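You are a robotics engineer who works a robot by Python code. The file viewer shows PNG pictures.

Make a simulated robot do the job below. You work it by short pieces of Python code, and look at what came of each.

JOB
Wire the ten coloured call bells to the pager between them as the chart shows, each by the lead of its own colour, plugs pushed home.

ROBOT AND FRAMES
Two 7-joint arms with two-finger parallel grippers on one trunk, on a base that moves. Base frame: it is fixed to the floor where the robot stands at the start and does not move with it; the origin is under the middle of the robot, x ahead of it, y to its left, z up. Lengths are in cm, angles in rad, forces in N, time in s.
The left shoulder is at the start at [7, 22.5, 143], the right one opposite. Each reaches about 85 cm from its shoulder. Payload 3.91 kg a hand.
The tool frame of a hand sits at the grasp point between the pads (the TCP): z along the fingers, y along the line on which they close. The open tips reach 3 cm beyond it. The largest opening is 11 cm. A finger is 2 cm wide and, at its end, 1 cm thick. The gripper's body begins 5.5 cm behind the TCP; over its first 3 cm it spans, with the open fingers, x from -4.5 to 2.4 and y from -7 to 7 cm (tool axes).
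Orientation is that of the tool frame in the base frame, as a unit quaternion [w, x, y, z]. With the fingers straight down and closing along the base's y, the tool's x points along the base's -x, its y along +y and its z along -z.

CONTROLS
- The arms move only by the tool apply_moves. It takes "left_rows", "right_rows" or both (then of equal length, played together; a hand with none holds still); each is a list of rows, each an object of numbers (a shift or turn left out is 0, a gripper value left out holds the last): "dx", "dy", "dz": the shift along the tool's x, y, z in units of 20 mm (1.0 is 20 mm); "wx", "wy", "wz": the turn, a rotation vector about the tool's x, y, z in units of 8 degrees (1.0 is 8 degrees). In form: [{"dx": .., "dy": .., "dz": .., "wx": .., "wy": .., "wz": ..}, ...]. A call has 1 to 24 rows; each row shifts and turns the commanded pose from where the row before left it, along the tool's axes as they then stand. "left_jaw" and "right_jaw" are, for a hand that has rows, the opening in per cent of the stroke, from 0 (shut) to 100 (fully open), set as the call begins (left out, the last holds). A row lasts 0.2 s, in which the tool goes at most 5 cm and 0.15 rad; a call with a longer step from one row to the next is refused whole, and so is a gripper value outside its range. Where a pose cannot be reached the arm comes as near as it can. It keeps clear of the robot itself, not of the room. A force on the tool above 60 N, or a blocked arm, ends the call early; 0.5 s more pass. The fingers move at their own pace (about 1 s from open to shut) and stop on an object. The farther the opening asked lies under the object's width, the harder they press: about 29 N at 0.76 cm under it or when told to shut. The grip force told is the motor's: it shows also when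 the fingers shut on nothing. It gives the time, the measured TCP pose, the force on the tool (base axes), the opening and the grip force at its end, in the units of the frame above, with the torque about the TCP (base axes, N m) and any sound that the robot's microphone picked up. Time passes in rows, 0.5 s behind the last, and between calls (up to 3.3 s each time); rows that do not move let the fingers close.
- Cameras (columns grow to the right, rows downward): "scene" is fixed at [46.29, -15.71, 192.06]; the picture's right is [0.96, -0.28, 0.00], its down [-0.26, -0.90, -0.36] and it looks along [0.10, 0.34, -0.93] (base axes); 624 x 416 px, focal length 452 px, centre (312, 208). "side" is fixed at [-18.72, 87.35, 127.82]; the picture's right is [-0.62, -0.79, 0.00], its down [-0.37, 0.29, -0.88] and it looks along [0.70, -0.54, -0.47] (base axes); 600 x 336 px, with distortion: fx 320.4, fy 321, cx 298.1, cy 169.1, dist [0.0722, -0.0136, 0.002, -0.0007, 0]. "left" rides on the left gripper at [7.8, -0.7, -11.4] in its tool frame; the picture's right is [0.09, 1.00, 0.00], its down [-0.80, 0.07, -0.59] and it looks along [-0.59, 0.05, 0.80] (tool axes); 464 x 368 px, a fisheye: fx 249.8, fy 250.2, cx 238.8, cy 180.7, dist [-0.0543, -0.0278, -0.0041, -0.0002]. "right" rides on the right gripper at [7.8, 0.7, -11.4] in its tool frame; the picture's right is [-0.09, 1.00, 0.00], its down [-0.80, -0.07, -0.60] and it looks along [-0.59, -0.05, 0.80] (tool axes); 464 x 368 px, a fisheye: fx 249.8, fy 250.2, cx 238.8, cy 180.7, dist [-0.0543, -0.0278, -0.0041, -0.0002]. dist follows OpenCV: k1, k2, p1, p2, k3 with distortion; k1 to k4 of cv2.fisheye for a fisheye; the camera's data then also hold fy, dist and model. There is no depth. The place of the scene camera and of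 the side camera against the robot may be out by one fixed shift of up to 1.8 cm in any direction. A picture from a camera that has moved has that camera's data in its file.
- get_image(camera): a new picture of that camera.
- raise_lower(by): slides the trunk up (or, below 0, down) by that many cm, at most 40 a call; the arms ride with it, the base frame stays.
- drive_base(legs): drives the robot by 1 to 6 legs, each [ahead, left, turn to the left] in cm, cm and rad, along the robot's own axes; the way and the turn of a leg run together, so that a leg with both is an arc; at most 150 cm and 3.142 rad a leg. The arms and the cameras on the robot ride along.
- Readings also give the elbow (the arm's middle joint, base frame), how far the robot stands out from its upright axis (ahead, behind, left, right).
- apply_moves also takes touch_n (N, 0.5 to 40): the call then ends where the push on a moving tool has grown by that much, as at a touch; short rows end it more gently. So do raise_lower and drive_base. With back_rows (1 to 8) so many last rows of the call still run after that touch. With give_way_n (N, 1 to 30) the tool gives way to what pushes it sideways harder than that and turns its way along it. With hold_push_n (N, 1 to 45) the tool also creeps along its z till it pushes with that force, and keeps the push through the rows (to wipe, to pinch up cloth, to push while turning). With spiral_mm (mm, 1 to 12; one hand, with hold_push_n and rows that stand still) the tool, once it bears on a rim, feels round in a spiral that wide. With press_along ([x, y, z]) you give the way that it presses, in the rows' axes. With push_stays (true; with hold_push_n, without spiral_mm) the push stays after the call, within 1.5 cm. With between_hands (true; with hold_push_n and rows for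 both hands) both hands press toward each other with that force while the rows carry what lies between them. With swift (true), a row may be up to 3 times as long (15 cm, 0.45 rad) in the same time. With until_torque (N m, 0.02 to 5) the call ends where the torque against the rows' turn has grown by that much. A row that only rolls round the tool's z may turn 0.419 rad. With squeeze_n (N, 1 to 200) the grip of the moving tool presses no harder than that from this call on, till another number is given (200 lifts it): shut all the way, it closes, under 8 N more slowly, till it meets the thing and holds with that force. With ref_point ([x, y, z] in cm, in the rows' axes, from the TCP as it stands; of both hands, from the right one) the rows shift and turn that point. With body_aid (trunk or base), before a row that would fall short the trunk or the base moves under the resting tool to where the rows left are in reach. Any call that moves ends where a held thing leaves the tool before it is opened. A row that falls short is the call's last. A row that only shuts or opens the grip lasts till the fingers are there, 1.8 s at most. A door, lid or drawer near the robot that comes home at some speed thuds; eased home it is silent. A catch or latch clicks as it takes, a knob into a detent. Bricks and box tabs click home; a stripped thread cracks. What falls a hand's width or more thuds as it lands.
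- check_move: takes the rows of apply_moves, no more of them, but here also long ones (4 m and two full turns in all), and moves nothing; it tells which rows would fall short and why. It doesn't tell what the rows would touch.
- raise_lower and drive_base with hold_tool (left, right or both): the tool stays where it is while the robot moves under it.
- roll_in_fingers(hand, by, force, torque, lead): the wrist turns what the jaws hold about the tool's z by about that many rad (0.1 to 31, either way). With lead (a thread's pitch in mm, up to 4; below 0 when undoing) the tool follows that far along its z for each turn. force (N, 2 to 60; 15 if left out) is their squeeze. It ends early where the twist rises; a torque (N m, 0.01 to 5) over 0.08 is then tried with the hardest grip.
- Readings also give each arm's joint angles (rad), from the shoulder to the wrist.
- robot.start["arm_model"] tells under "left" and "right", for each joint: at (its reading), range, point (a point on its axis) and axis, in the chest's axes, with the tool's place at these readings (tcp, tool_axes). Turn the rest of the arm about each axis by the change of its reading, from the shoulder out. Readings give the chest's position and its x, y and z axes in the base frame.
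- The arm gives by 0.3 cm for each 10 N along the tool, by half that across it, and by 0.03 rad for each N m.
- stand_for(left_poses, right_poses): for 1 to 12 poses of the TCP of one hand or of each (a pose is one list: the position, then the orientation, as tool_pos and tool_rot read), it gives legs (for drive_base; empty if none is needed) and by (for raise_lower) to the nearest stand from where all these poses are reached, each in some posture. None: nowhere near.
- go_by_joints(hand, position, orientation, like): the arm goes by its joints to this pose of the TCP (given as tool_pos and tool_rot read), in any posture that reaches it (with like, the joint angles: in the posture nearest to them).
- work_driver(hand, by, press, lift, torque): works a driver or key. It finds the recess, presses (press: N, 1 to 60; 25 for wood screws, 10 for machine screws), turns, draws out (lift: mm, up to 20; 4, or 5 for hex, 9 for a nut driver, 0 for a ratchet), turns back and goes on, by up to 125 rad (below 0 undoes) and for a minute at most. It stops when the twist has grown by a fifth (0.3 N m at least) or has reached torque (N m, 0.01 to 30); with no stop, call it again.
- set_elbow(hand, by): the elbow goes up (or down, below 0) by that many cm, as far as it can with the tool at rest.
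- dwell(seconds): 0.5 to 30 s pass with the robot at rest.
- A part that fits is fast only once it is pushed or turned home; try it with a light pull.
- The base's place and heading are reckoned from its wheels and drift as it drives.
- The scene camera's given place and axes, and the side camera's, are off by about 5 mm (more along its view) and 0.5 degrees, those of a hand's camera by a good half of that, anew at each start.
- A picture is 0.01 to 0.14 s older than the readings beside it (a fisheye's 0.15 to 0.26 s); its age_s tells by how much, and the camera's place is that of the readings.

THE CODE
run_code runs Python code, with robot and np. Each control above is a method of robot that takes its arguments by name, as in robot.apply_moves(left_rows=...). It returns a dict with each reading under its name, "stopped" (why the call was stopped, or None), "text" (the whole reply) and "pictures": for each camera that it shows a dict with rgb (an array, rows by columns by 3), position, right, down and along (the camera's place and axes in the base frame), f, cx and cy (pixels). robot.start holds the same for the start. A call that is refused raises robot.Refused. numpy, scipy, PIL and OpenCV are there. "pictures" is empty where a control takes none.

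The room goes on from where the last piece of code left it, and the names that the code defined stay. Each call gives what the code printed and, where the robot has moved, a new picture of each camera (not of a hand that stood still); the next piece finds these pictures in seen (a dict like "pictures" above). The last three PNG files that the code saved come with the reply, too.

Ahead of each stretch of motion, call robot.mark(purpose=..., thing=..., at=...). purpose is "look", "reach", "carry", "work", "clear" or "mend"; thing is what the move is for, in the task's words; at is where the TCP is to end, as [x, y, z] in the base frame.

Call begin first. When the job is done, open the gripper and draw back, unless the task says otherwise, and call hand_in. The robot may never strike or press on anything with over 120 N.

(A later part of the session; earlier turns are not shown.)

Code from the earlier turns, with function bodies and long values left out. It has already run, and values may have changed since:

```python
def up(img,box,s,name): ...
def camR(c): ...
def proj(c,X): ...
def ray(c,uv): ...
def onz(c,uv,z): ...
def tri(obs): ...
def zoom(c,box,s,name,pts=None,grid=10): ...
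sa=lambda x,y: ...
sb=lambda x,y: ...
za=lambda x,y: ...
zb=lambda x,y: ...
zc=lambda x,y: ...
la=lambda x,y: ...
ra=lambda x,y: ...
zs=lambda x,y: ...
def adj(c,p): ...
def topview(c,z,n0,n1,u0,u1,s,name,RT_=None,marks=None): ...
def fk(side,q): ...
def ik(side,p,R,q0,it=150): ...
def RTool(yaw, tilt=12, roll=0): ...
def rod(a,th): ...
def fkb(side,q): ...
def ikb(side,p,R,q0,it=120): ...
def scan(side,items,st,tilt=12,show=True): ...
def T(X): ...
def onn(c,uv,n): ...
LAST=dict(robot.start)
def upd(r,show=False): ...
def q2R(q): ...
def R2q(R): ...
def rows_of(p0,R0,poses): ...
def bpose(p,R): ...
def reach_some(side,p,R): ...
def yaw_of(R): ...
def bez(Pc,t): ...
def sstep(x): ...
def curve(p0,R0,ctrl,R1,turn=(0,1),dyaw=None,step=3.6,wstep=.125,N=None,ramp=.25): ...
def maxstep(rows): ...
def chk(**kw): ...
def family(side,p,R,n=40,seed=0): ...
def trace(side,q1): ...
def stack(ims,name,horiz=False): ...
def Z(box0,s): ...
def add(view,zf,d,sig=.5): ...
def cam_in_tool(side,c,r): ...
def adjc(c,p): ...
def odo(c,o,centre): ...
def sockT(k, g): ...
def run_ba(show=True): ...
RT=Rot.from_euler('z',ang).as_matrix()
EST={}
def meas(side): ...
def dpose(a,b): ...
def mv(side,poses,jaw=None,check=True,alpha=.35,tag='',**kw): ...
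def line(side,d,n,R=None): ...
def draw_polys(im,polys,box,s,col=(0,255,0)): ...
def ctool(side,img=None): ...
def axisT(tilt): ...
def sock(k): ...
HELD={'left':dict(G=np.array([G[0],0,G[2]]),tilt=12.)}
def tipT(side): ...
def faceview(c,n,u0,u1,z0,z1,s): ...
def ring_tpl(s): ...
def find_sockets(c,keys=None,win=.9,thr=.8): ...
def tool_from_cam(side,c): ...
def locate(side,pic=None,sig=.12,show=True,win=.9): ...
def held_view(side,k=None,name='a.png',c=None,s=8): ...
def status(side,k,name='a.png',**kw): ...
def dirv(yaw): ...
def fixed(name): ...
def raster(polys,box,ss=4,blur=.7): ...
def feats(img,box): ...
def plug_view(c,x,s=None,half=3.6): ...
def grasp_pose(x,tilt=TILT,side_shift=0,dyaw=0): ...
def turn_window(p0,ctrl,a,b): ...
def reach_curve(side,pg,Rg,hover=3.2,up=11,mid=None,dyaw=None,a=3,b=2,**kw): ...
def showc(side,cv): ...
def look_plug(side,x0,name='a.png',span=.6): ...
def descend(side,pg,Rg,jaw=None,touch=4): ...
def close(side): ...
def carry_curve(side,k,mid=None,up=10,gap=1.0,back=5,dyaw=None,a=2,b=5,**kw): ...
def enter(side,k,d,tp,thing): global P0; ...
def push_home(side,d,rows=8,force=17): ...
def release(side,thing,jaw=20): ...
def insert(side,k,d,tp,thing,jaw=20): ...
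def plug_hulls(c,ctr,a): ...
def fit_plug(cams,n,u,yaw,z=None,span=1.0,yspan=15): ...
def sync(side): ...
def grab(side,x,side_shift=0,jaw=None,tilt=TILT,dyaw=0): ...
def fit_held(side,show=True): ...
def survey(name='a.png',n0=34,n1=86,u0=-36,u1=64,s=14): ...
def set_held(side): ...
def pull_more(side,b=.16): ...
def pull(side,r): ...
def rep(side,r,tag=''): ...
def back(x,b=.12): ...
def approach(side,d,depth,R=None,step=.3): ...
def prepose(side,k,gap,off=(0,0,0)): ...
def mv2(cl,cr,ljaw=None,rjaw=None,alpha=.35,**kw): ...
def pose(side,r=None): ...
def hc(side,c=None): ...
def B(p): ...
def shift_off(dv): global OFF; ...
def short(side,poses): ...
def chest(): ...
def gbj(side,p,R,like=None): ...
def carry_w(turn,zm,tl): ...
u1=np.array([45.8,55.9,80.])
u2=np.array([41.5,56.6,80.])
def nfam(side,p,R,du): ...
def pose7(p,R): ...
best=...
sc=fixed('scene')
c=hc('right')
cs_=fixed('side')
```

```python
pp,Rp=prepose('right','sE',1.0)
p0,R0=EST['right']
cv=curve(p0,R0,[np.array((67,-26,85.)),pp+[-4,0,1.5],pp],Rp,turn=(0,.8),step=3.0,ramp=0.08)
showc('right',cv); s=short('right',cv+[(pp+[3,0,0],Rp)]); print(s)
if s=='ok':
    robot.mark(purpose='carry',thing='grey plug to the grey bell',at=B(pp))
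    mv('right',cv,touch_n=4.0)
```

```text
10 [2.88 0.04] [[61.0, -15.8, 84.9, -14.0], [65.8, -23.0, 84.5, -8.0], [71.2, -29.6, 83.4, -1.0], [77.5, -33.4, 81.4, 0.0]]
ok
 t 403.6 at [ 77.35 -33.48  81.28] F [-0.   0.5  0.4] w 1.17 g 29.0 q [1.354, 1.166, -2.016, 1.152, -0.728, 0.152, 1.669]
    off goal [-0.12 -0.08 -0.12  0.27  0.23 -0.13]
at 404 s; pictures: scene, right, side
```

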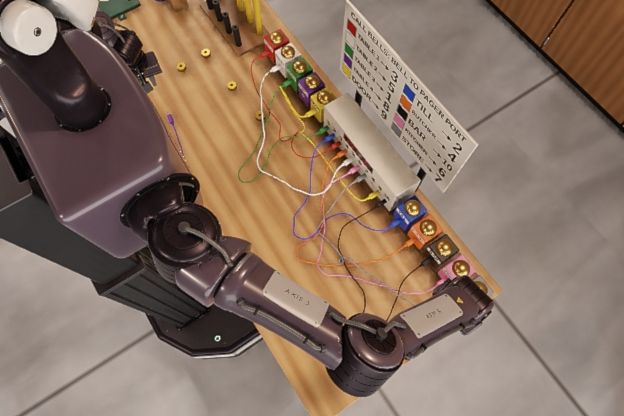

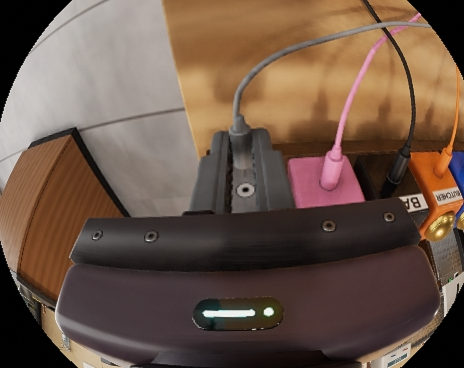

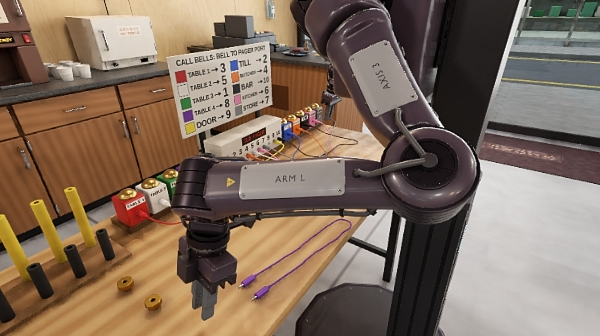

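```python
sc=fixed('scene')
topview(sc,74.2,44,84,-38,28,20,'b.png')
if not LAST['stopped']: d,tp=status('right','sE',sig=.2)
```

```text
sockets ['sE'] max px 0.02 fit-reading [-0.13  0.15 -0.16  0.01  0.01  0.01] fit-EST [ 0.05  0.07 -0.27  0.12  0.15 -0.19]
socket-tip [ 1.01 -0.03  0.25] pin dir [ 1. -0. -0.]
at 404 s; pictures: b.png, a.png
```

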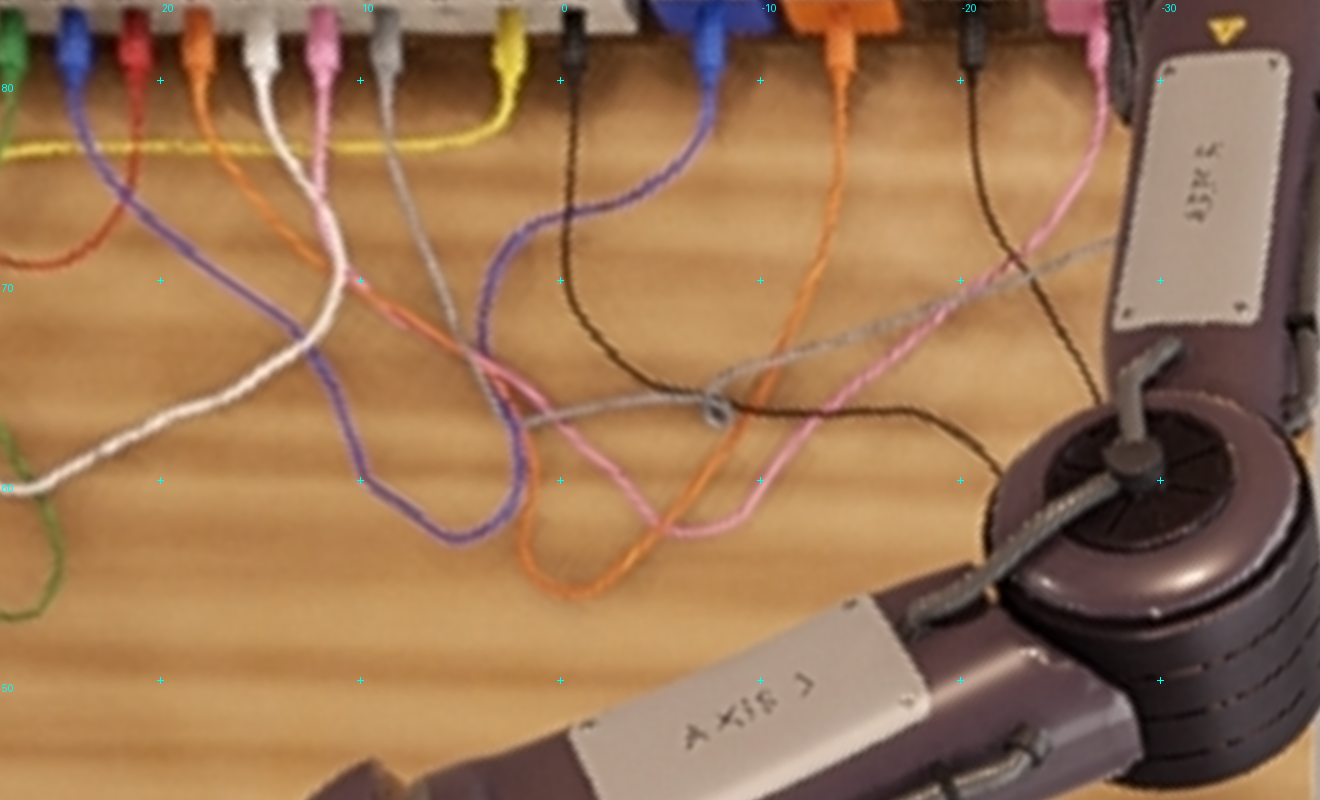

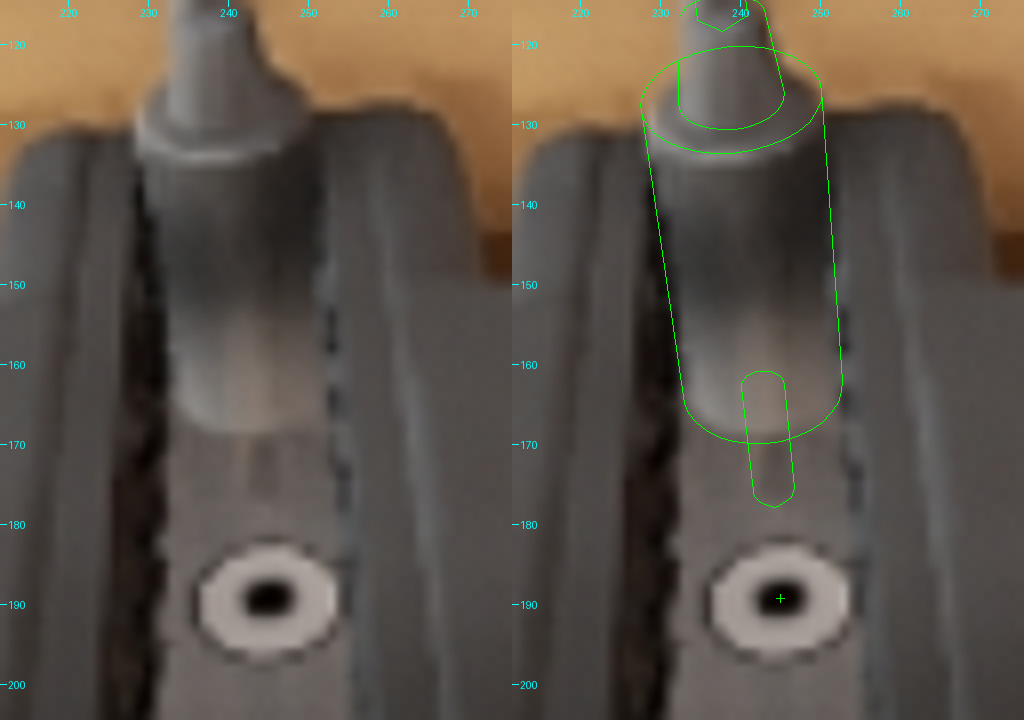

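```python
ok=insert('right','sE',d+[0.03,0,0.07],tp,'grey plug in the grey bell'); print(ok)
```

```text
enter t 405.6 at [ 79.12 -33.37  81.55] F [-3.7  2.6 -1.3] w 1.17 g 28.7 
    off goal [-0.24  0.1  -0.13  0.22  0.6   0.15]
    depth 0.66
push t 407.4 at [ 80.03 -33.48  81.57] F [-17.7   5.5   3.7] w 1.17 g 29.0 
    >> heard: snap
    off goal [ 0.75 -0.05 -0.06 -0.01  0.89  0.06]
    depth 1.57
pull t 408.3 at [ 80.   -33.49  81.54] F [-4.3  2.4  0.2] w 1.17 g 29.4 
    off goal [ 0.92 -0.01 -0.03  0.14 -0.61  0.03]
    pull 0.95 [-4.06  2.18  1.4 ] moved -0.03
pull+ t 409.0 at [ 79.98 -33.48  81.52] F [ 1.2  0.9 -1.1] w 1.17 g 29.4 
    off goal [ 0.14  0.01 -0.02  0.05 -0.35  0.12]
    pull+ [ 0.61  1.11 -0.18] -0.02
CHECK SEAT
False
at 409 s; pictures: scene, right, side
```

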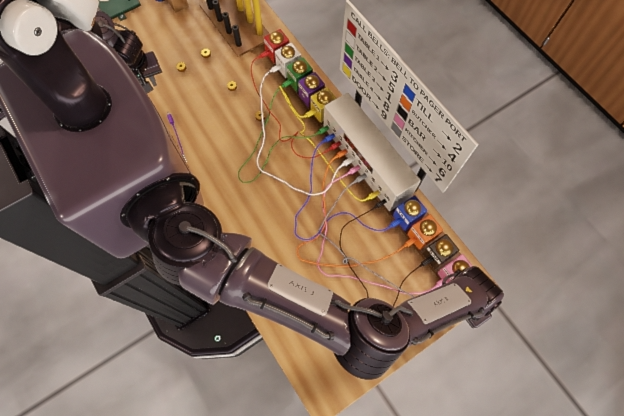

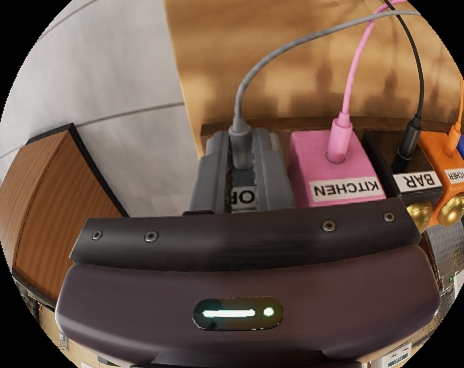

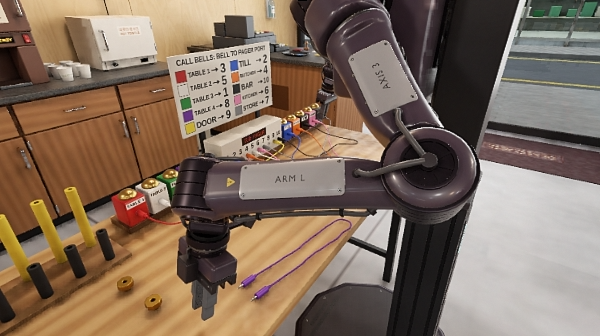

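```python
p0,R0=EST['right']; m0=meas('right')[0].copy()
q=p0+[-0.13,0,0]
robot.mark(purpose='work',thing='light pull on the grey plug in the grey bell',at=B(m0))
mv('right',[(q,R0)]*3,alpha=0,tag='pull')
F=RT.T@np.array(LAST['right_mean force']); moved=meas('right')[0][0]-m0[0]; print(F,moved)
if F[0]>1.8 and moved>-0.1:
    robot.mark(purpose='clear',thing='grey plug in the grey bell',at=B(m0))
    q2=q+[0.12,0,0]
    mv('right',[(q2,R0)]*2,jaw=20,alpha=0,tag='open')
```

```text
pull t 409.7 at [ 79.97 -33.48  81.52] F [ 3.9  1.6 -1.7] w 1.17 g 28.5 
    off goal [ 0.12  0.    0.   -0.01 -0.23 -0.23]
[ 3.32  1.67 -0.97] -0.009524352662950264
open t 410.9 at [ 79.77 -33.55  81.48] F [-0.8 -0.1  0.3] w 2.17 g 0.2 
    off goal [-0.2  -0.07 -0.04  0.01 -0.12 -0.23]
at 411 s; pictures: scene, right, side
```

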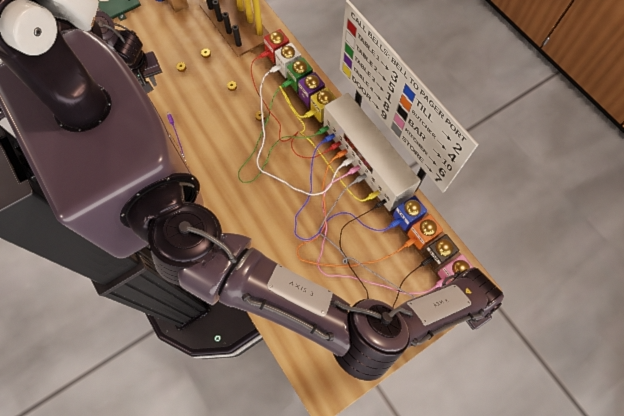

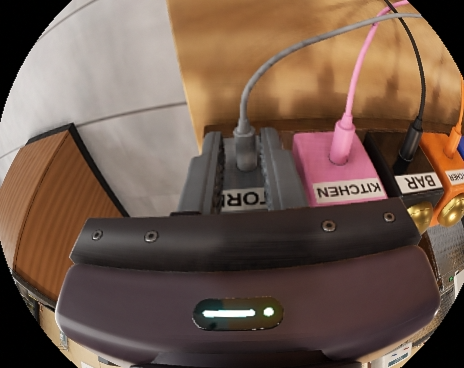

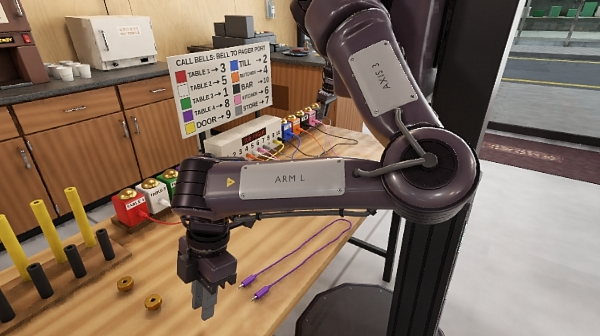

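```python
p0,R0=EST['right']
tgt=np.array((57,-25,92.))
cv=curve(p0,R0,[p0+[0,0,7],p0+[-6,1,11],tgt],RTool(10,12),turn=(0.3,1),step=4.2)
showc('right',cv); s=short('right',cv); print(s)
if s=='ok':
    robot.mark(purpose='clear',thing='grey plug in the grey bell',at=B(tgt))
    mv('right',cv)
    pg,Rg=grasp_pose(u1)
    robot.mark(purpose='reach',thing='first plug of the purple lead',at=B(pg))
    r=upd(robot.drive_base(legs=[[0,-11.5,0]]))
    print(r['stopped'],r['robot x, y, heading'])
    for s in ('left','right'): EST[s]=meas(s); print(EST[s][0])
```

```text
10 [3.69 0.04] [[79.9, -33.5, 82.7, 0.0], [74.0, -31.8, 90.0, 1.0], [63.9, -27.9, 91.9, 7.0], [57.0, -25.0, 92.0, 10.0]]
ok
 t 413.4 at [ 56.92 -24.82  92.03] F [-0.4 -0.3 -0.1] w 2.17 g 0.2 q [1.534, 2.007, -1.904, 2.168, -1.037, -0.182, 1.484]
    off goal [-0.08  0.18  0.03 -0.26 -0.39 -0.07]
None [24.6, 17.61, 0.313]
[45.85 55.07 80.82]
[ 56.85 -36.57  91.98]
at 415 s; pictures: scene, right, left, side
```

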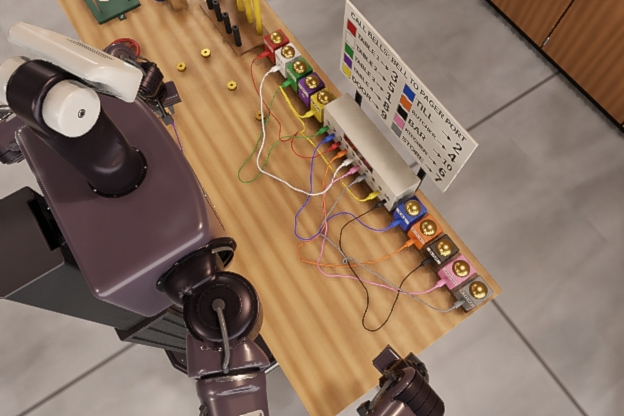

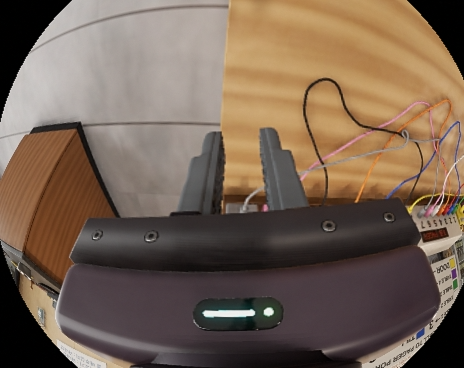

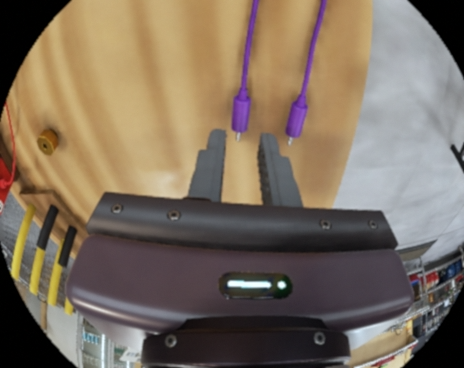

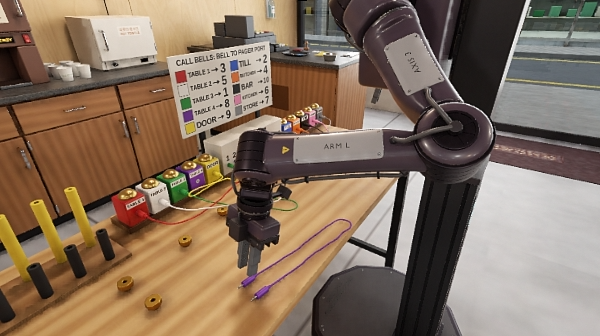

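```python
u2=look_plug('left',u2,name='b.png',span=1.2); u1=look_plug('left',u1,span=1.2)
```

```text
plug [41.72 56.19 80.37] 0.03 change [ 0.22 -0.41  0.37] cam-EST [ 0.    0.01 -0.06 -0.06  0.24 -0.12]
plug [46.09 55.43 80.6 ] 0.03 change [ 0.29 -0.47  0.6 ] cam-EST [ 0.    0.01 -0.06 -0.06  0.24 -0.12]
at 415 s; pictures: b.png, a.png
```

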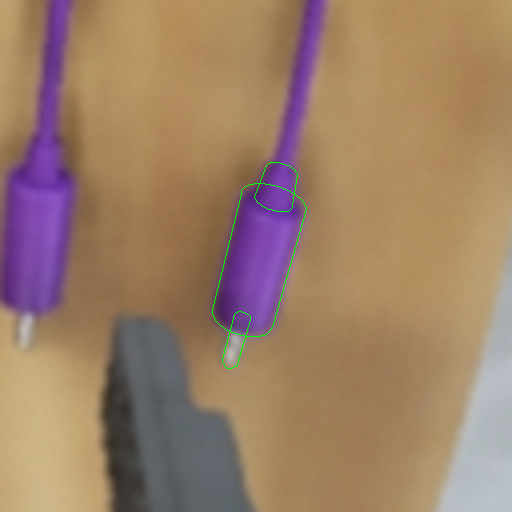

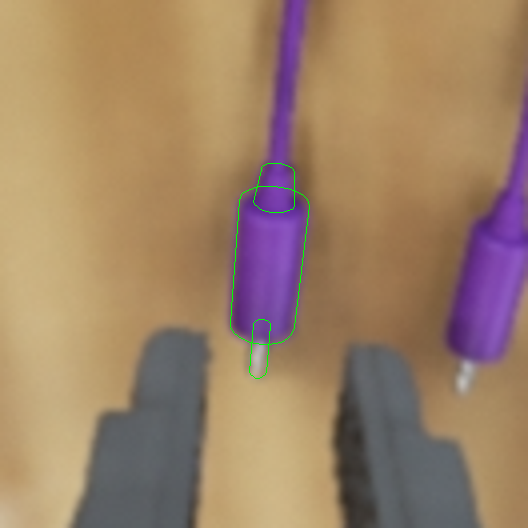

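```python
grab('left',back(u1,.05))
```

```text
down t 417.8 at [46.06 54.86 77.14] F [2.3 0.2 3.6] w 2.15 g 0.0 
    off goal [ 0.09  0.09 -0.01 -0.06 -0.1  -0.29]
close t 418.6 at [45.84 55.02 77.07] F [-0.6 -1.1  4.1] w 1.17 g 29.3 
    off goal [-0.17  0.22 -0.08 -0.    0.09 -0.17]
at 419 s; pictures: scene, left, side
```

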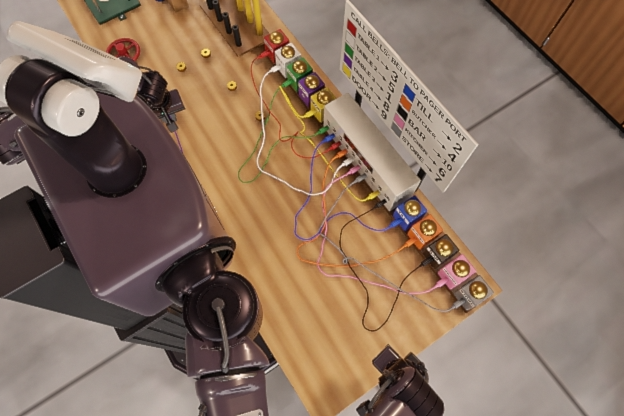

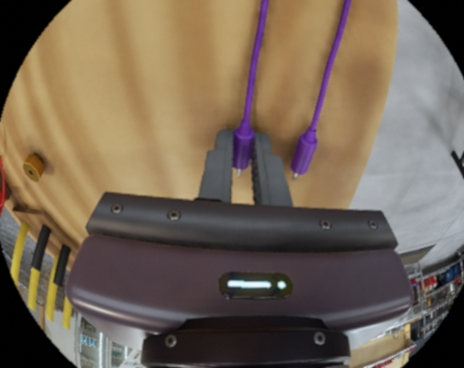

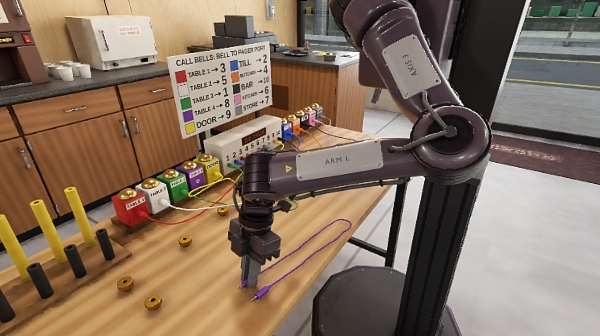

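```python
set_held('left'); print(HELD['left'])
assert 1.05<LAST['left_width']<1.3 and LAST['left_gripper_force']>25
pp,Rp=prepose('left','sU',1.2)
p0,R0=EST['left']
best=None
for turn in [(0.05,.55),(0.05,.45),(0.05,.7)]:
    cv=curve(p0,R0,[p0+[0,0,8],np.array((58,46,88.)),pp+[-6,0,7.5],pp+[0,0,7],pp+[0,0,2.6]],Rp,turn=turn,step=4.2,wstep=.14,ramp=0.2)
    cv=cv+[(pp+[0,0,1.4],Rp),(pp+[0,0,.4],Rp),(pp,Rp)]
    s=short('left',cv); print(len(cv),s[:140]); showc('left',cv)
    if s=='ok' and best is None: best=cv
print([np.round(p,1).tolist() for p,R in best[-8:]])
```

```text
held shift -0.04 score 0.029
{'G': array([-0.12, -0.03,  2.62]), 'tilt': 12.0}
22 ok
22 [3.91 0.13] [[46.0, 54.8, 78.1, 80.0], [48.8, 52.8, 82.5, 65.0], [52.6, 50.3, 84.7, 43.0], [56.6, 47.7, 86.1, 21.0], [62.6, 44.2, 87.3, 0.0], [73.1, 39.2, 87.5, 0.0], [77.1, 38.1, 84.1, 0.0], [77.1, 38.1, 81.5, 0.0]]
23 ok
23 [3.96 0.13] [[46.0, 54.8, 78.1, 80.0], [48.2, 53.3, 81.9, 66.0], [51.1, 51.3, 84.0, 43.0], [54.3, 49.2, 85.4, 20.0], [59.2, 46.1, 86.8, 0.0], [69.7, 40.6, 87.8, 0.0], [77.0, 38.2, 85.0, 0.0], [77.1, 38.1, 81.9, 0.0]]
20 ok
20 [3.94 0.13] [[46.0, 54.8, 78.2, 80.0], [50.1, 52.0, 83.4, 64.0], [55.3, 48.5, 85.7, 42.0], [60.8, 45.2, 87.1, 19.0], [68.9, 41.0, 87.8, 0.0], [77.0, 38.2, 85.1, 0.0], [77.1, 38.1, 81.9, 0.0]]
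[[69.5, 40.7, 87.8], [73.1, 39.2, 87.5], [75.8, 38.4, 86.5], [77.0, 38.2, 85.0], [77.1, 38.1, 84.1], [77.1, 38.1, 82.9], [77.1, 38.1, 81.9], [77.1, 38.1, 81.5]]
at 419 s; pictures: scene, side
```

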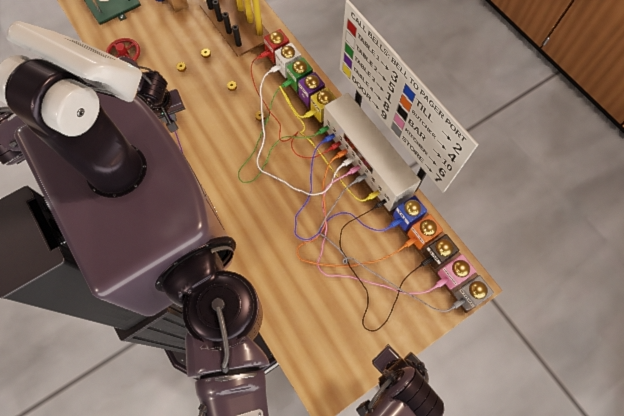

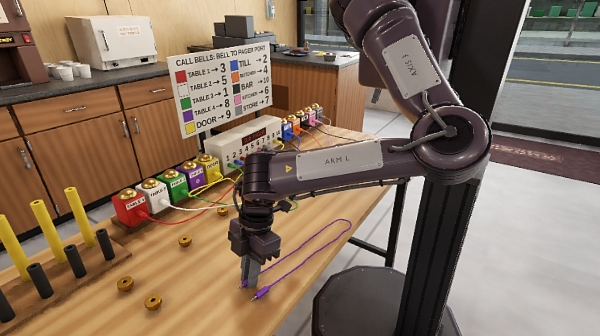

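```python
robot.mark(purpose='carry',thing='purple plug to the purple bell',at=B(pp))
mv('left',cv[:-3])
```

```text
t 422.3 at [77.02 38.38 84.09] F [ 0.1  0.7 -0.4] w 1.17 g 28.7 q [0.576, 0.923, -0.787, 1.625, -1.265, -0.614, 1.901]
    off goal [-0.11  0.23  0.04 -0.12  0.17  0.17]
at 422 s; pictures: scene, left, side
```

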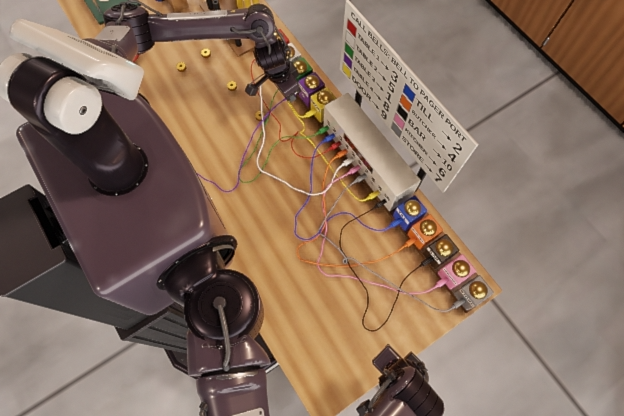

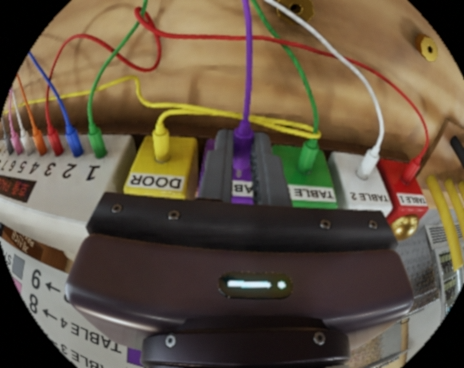

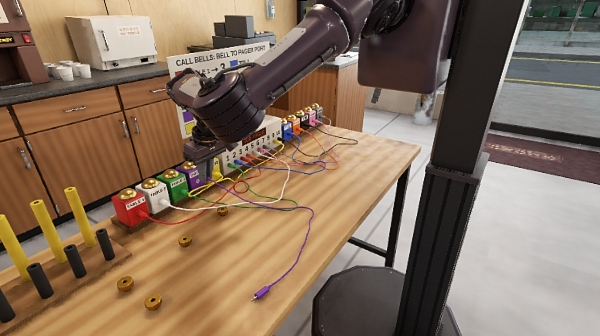

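```python
c=hc('left')
zoom(c,(150,60,350,220),6,'b.png')
try: d,tp=status('left','sU',sig=.4)
except Exception as e: print(e)
```

```text
no sockets seen
socket-tip [ 1.3  -0.31 -2.61] pin dir [ 1.  0. -0.]
at 422 s; pictures: b.png, a.png
```

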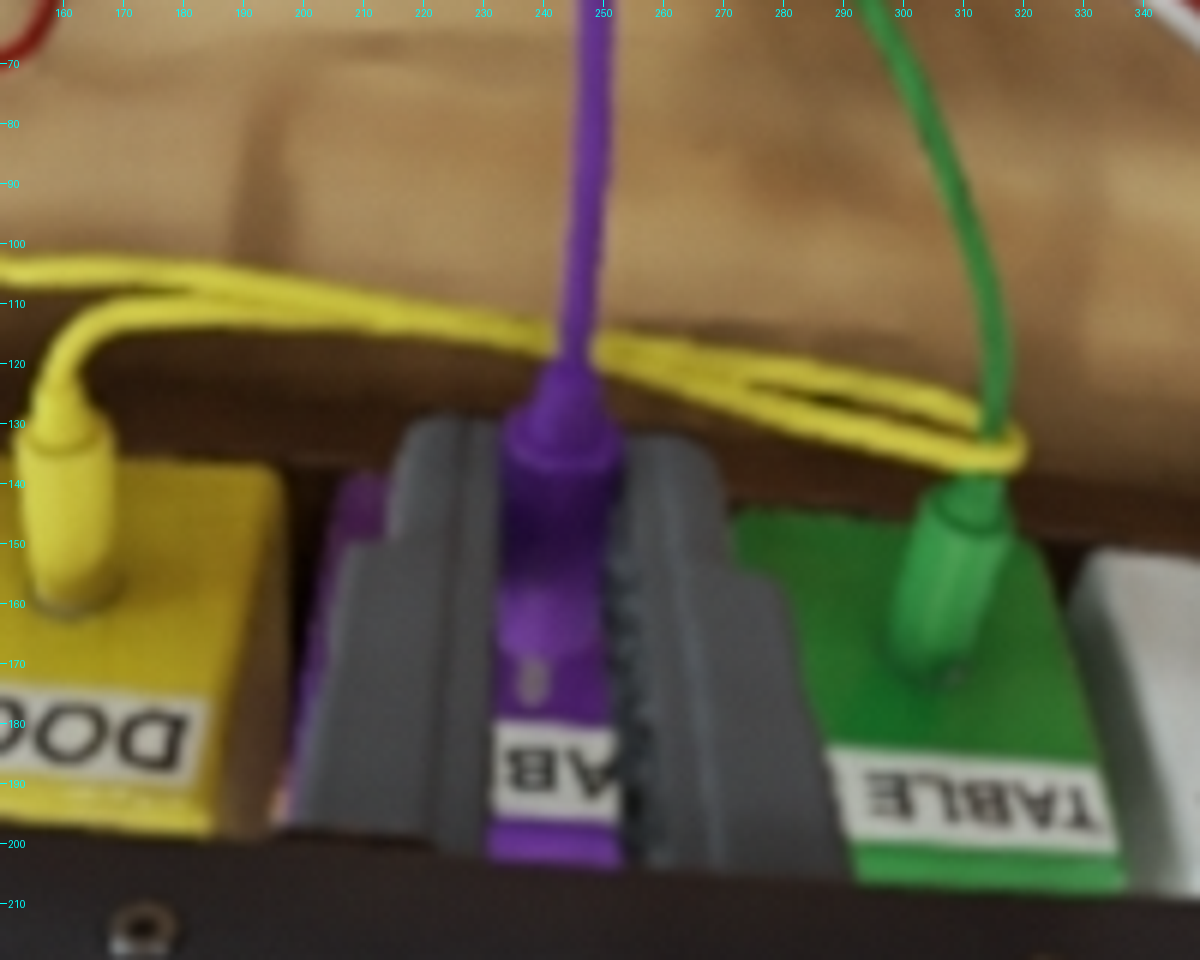

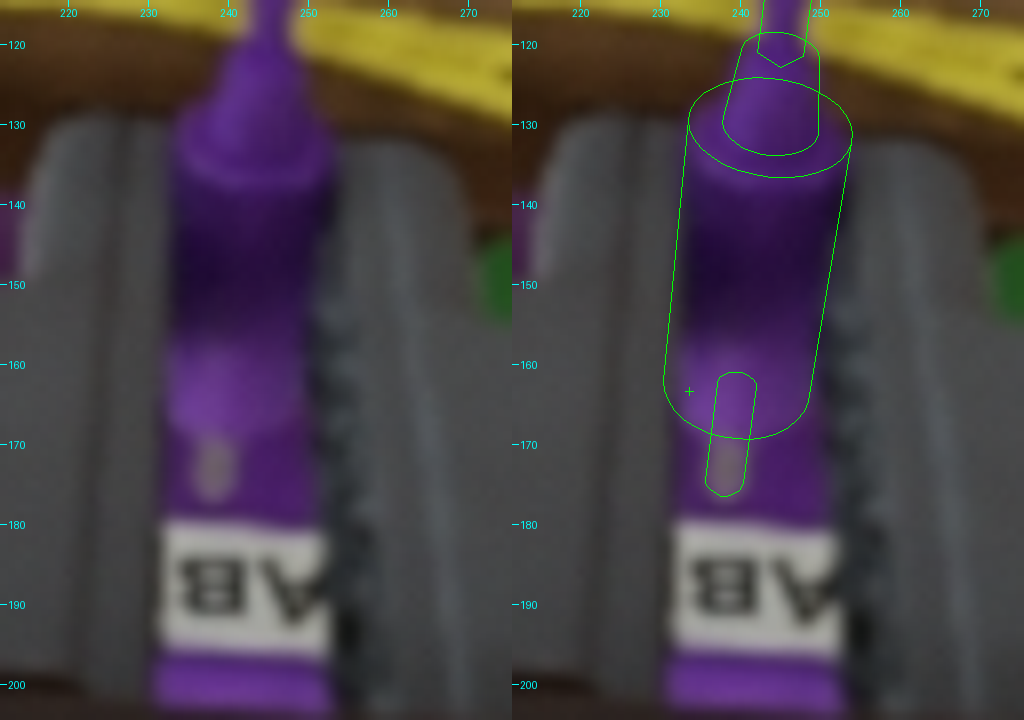

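```python
p0,R0=EST['left']
q=p0+[0.1,-0.25,-2.6]
mv('left',[(p0+(q-p0)*[.6,.6,.35],Rp),(p0+(q-p0)*[1,1,.75],Rp),(q,Rp)],alpha=0)
```

```text
t 423.4 at [77.25 38.11 81.5 ] F [-0.3  0.1 -0.3] w 1.17 g 28.9 q [0.552, 0.894, -0.812, 1.567, -1.183, -0.63, 1.834]
    off goal [ 0.06  0.14  0.03 -0.12  0.17  0.17]
at 423 s; pictures: scene, left, side
```

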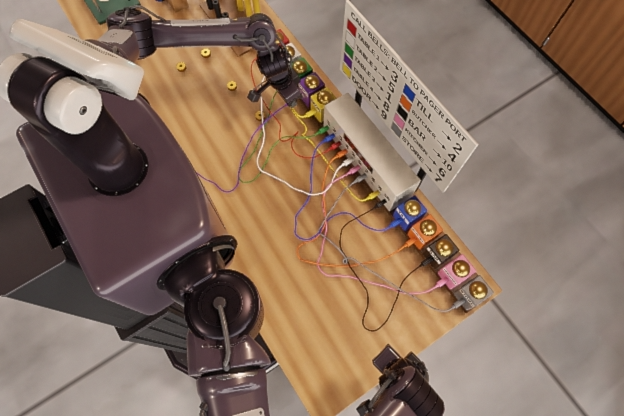

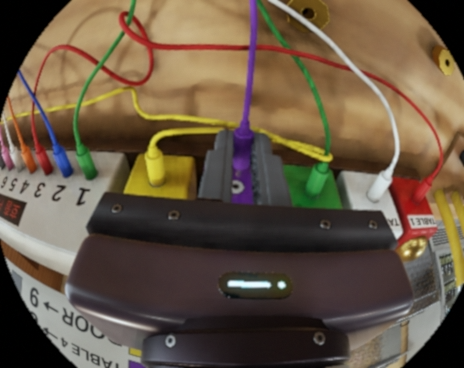

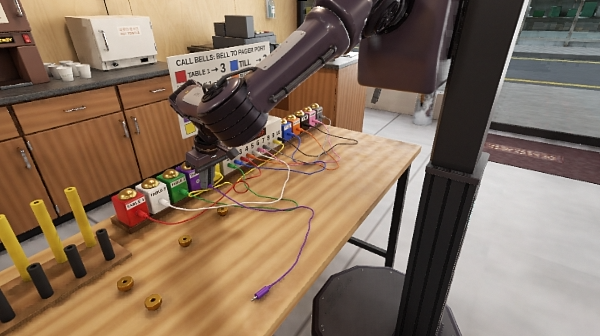

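```python
d,tp=status('left','sU',sig=.2)
```

```text
no sockets seen
socket-tip [ 1.11  0.05 -0.02] pin dir [ 1.  0. -0.]
at 423 s; pictures: a.png
```

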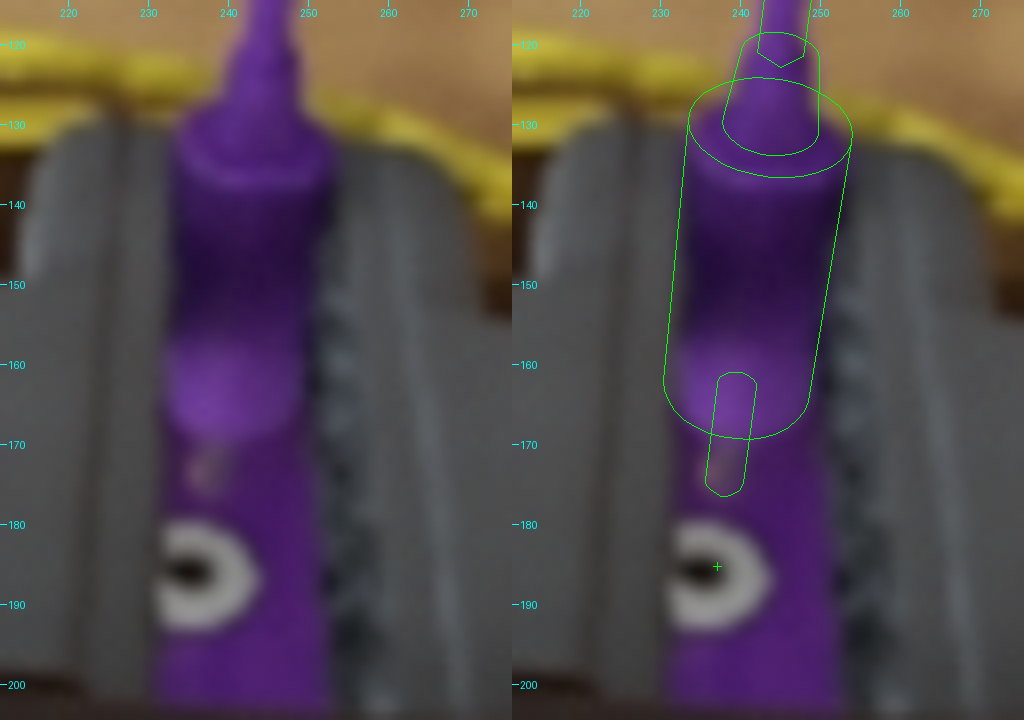

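```python
ok=insert('left','sU',np.array([1.13,-0.13,0.05]),tp,'purple plug in the purple bell'); print(ok)
```

```text
enter t 425.3 at [79.09 38.06 81.5 ] F [-3.9  1.3  1. ] w 1.17 g 29.4 
    off goal [-0.13  0.21 -0.02  0.14  0.48  0.31]
    depth 0.77
push t 427.2 at [79.84 37.98 81.54] F [-17.5   1.6   4.5] w 1.17 g 29.5 
    >> heard: snap
    off goal [ 0.66  0.06  0.03  0.08  0.67 -0.27]
    depth 1.51
pull t 428.1 at [79.8  37.97 81.5 ] F [-0.   3.2  0.5] w 1.17 g 29.3 
    off goal [ 0.91 -0.01 -0.04  0.06 -0.96  0.27]
    pull 0.94 [-0.38  2.58  1.48] moved -0.03
pull+ t 428.8 at [79.79 37.97 81.5 ] F [ 3.5  2.2 -2.6] w 1.17 g 29.3 
    off goal [ 0.15  0.    0.   -0.13 -0.1  -0.01]
    pull+ [ 2.71  1.9  -2.19] -0.01
open t 430.6 at [79.83 37.97 81.5 ] F [-0.1 -0.2  0.4] w 2.16 g 0.1 
    off goal [ 0.04 -0.    0.    0.02  0.11  0.  ]
True
at 431 s; pictures: scene, left, side
```

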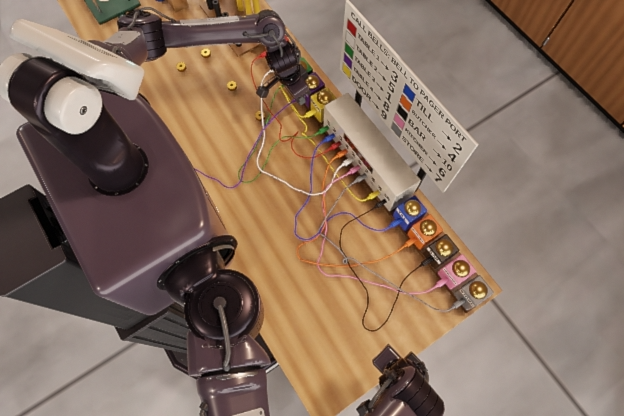

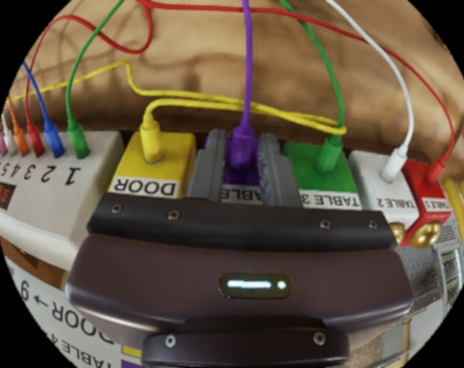

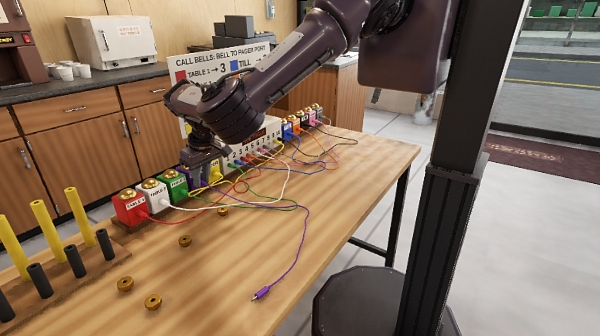

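```python
sd=fixed('side')
x,s2=fit_plug([sd],41.5,56.5,82,span=1.0); print(x,s2,u2)
pg,Rg=grasp_pose(np.array([41.6,56.4,x[2]]))
p0,R0=EST['left']
best=None
for mid,turn in [((54,52,88),(0.3,1.0)),((54,54,87),(0.45,1.0)),((52,57,86),(0.5,1.0))]:
    cv=curve(p0,R0,[p0+[0,0,7],p0+[-5,1,9],np.array(mid,float),pg+[0,0,8],pg+[0,0,3.2]],Rg,turn=turn,step=4.3,wstep=.14)
    s=short('left',cv+[(pg,Rg)]); print(len(cv),s[:140])
    if s=='ok' and best is None: best=cv
if best: showc('left',best)
```

```text
[41.57 56.47 80.16] 0.05 [41.72 56.19 80.37]
18 ok
21 ok
21 ok
18 [4.   0.13] [[79.8, 38.0, 82.4, 0.0], [74.8, 40.2, 87.5, 0.0], [64.4, 45.3, 88.1, 12.0], [56.8, 49.1, 87.2, 34.0], [49.7, 52.4, 85.7, 57.0], [42.7, 55.3, 82.6, 76.0]]
at 431 s; pictures: scene, side
```

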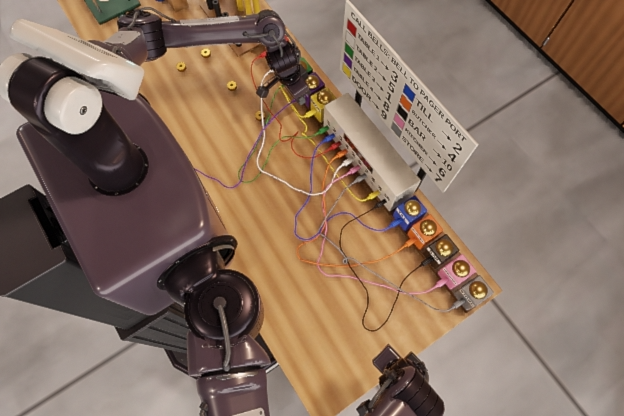

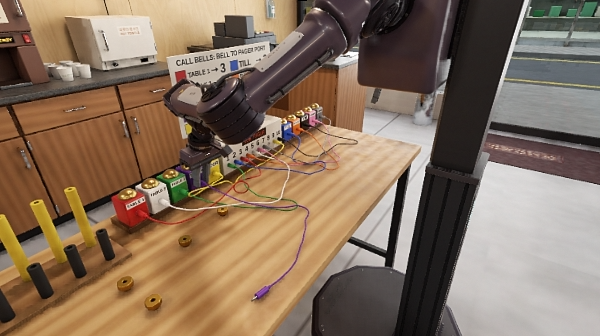

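```python
robot.mark(purpose='reach',thing='second plug of the purple lead',at=B(pg))
mv('left',best)
```

```text
t 434.7 at [41.15 55.77 80.16] F [-0.   0.2 -0.9] w 2.16 g 0.1 q [0.326, 1.845, -1.651, 2.147, -0.236, -0.508, 3.018]
    off goal [-0.35 -0.02 -0.19  0.08  0.13  0.02]
at 435 s; pictures: scene, left, side
```

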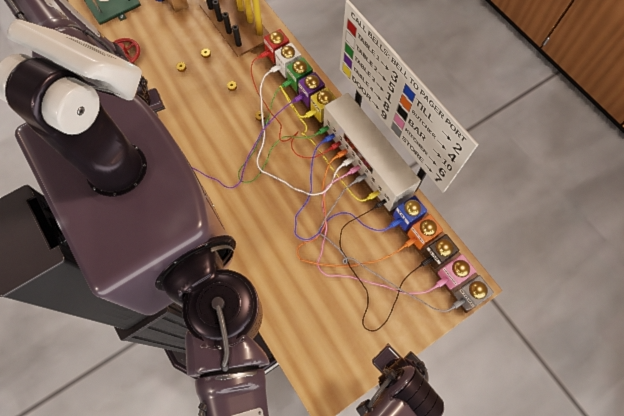

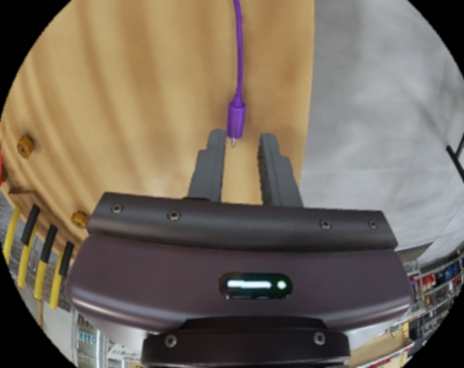

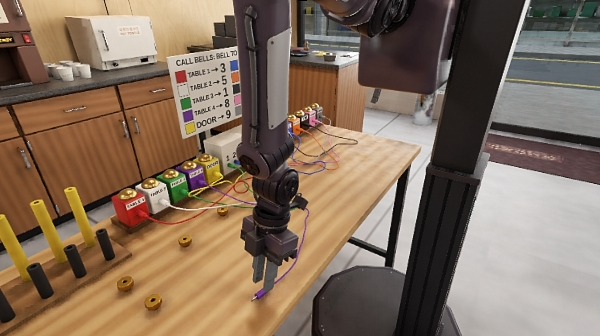

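```python
u2=look_plug('left',u2)
```

```text
plug [41.76 56.28 80.16] 0.05 change [ 0.05  0.09 -0.21] cam-EST [-0.23  0.02 -0.05 -0.07  0.09  0.08]
at 435 s; pictures: a.png
```

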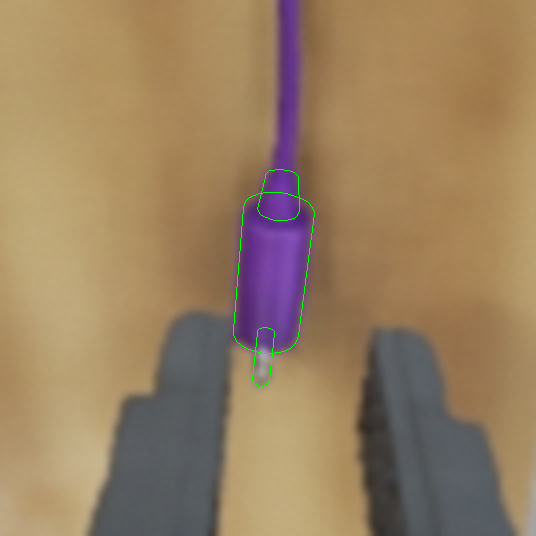

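```python
grab('left',back(u2,.05))
```

```text
down t 436.6 at [41.76 55.74 77.16] F [ 0.6 -0.3  0.1] w 2.16 g 0.1 
    off goal [0.11 0.12 0.01 0.08 0.13 0.03]
close t 437.3 at [41.74 55.53 77.13] F [-0.1  0.6  0.3] w 1.15 g 28.8 
    off goal [ 0.06 -0.13 -0.02 -0.35 -0.16  0.06]
at 437 s; pictures: scene, left, side
```

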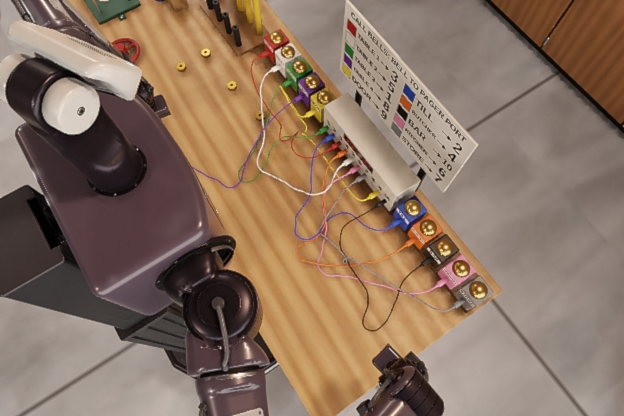

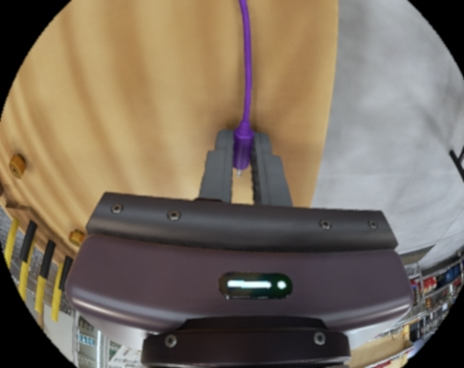

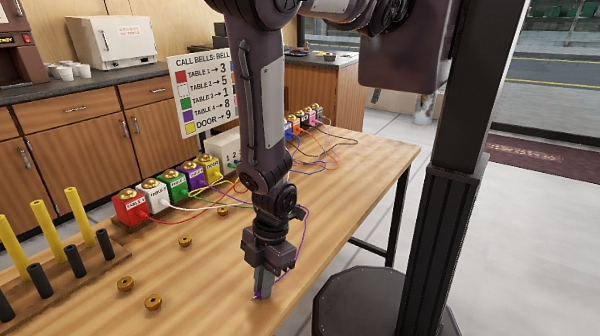

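```python
set_held('left'); print(HELD['left'])
assert 1.05<LAST['left_width']<1.3 and LAST['left_gripper_force']>25
pp,Rp=prepose('left','p8',1.1)
p0,R0=EST['left']
best=None
for m1,m2,turn in [((52,48,88),(60,18,89),(0.03,.45)),((54,50,88),(62,18,89),(0.03,.35)),((56,52,87),(64,20,88),(0.03,.3)),((56,52,87),(64,20,88),(0.03,.5))]:
    cv=curve(p0,R0,[p0+[0,0,8],np.array(m1,float),np.array(m2,float),pp+[-5,0,8],pp+[-0.8,0,5.5],pp+[-0.3,0,1.6]],Rp,turn=turn,step=4.8,wstep=.148,ramp=0.15)
    cv=cv+[(pp+[-.1,0,.6],Rp),(pp,Rp)]
    s=short('left',cv) if len(cv)<=24 else short('left',cv[::2]+[cv[-1]]); print(len(cv),s[:140]); showc('left',cv)
    if s=='ok' and best is None: best=cv
```

```text
held shift -0.02 score 0.026
{'G': array([-0.14, -0.03,  2.62]), 'tilt': 12.0}
23 ok
23 [4.59 0.14] [[41.8, 55.5, 78.4, 80.0], [45.7, 50.6, 83.8, 61.0], [49.6, 44.4, 85.7, 37.0], [53.4, 37.7, 86.9, 13.0], [59.3, 27.0, 87.9, 0.0], [66.5, 15.2, 88.1, 0.0], [74.9, 5.3, 86.1, 0.0], [77.1, 4.3, 82.1, 0.0]]
25 ok
25 [4.53 0.14] [[41.8, 55.6, 78.4, 80.0], [45.0, 52.6, 82.9, 62.0], [48.3, 48.4, 84.8, 38.0], [51.4, 43.6, 86.0, 14.0], [56.5, 34.8, 87.3, 0.0], [63.0, 22.9, 88.1, 0.0], [69.9, 11.3, 87.9, 0.0], [76.6, 4.4, 84.2, 0.0], [77.2, 4.3, 81.5, 0.0]]
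26 ok
26 [4.5  0.14] [[41.8, 55.6, 78.3, 80.0], [44.9, 53.6, 82.3, 63.0], [48.0, 50.5, 84.0, 39.0], [50.9, 46.8, 85.1, 15.0], [55.8, 39.2, 86.4, 0.0], [62.2, 27.4, 87.4, 0.0], [68.5, 15.5, 87.7, 0.0], [75.3, 5.2, 85.9, 0.0], [77.1, 4.3, 82.1, 0.0]]
23 ok
23 [4.42 0.14] [[41.9, 55.6, 78.4, 80.0], [47.3, 51.2, 83.7, 62.0], [52.2, 44.9, 85.5, 39.0], [56.5, 38.0, 86.5, 15.0], [62.1, 27.6, 87.4, 0.0], [68.2, 15.9, 87.7, 0.0], [75.1, 5.4, 86.0, 0.0], [77.1, 4.3, 82.1, 0.0]]
at 437 s; pictures: scene, side
```

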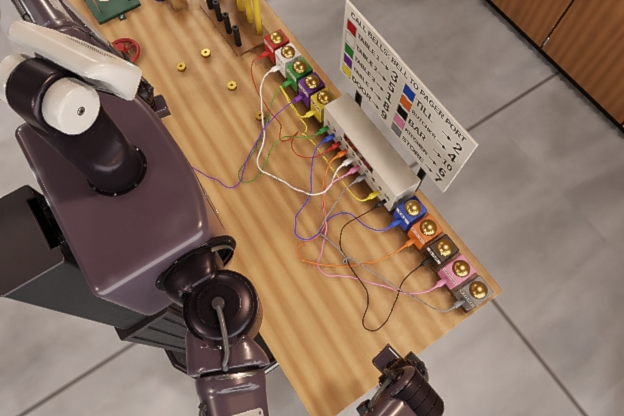

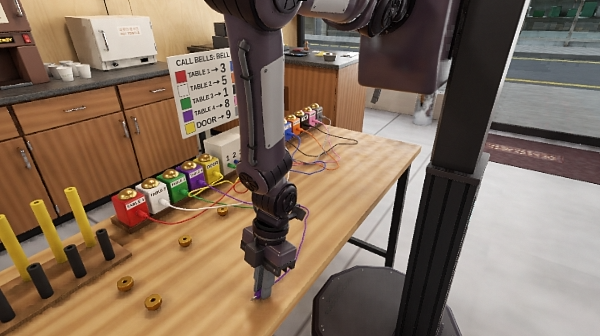

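```python
robot.mark(purpose='carry',thing='purple plug to port 8',at=B(pp))
mv('left',best)
```

```text
t 442.9 at [77.    4.23 81.5 ] F [-0.3 -0.  -0.6] w 1.15 g 28.5 q [1.169, 0.063, -1.684, 1.203, -1.185, -0.511, 2.641]
    off goal [-0.22 -0.09  0.05  0.   -0.08 -0.28]
at 443 s; pictures: scene, left, side
```

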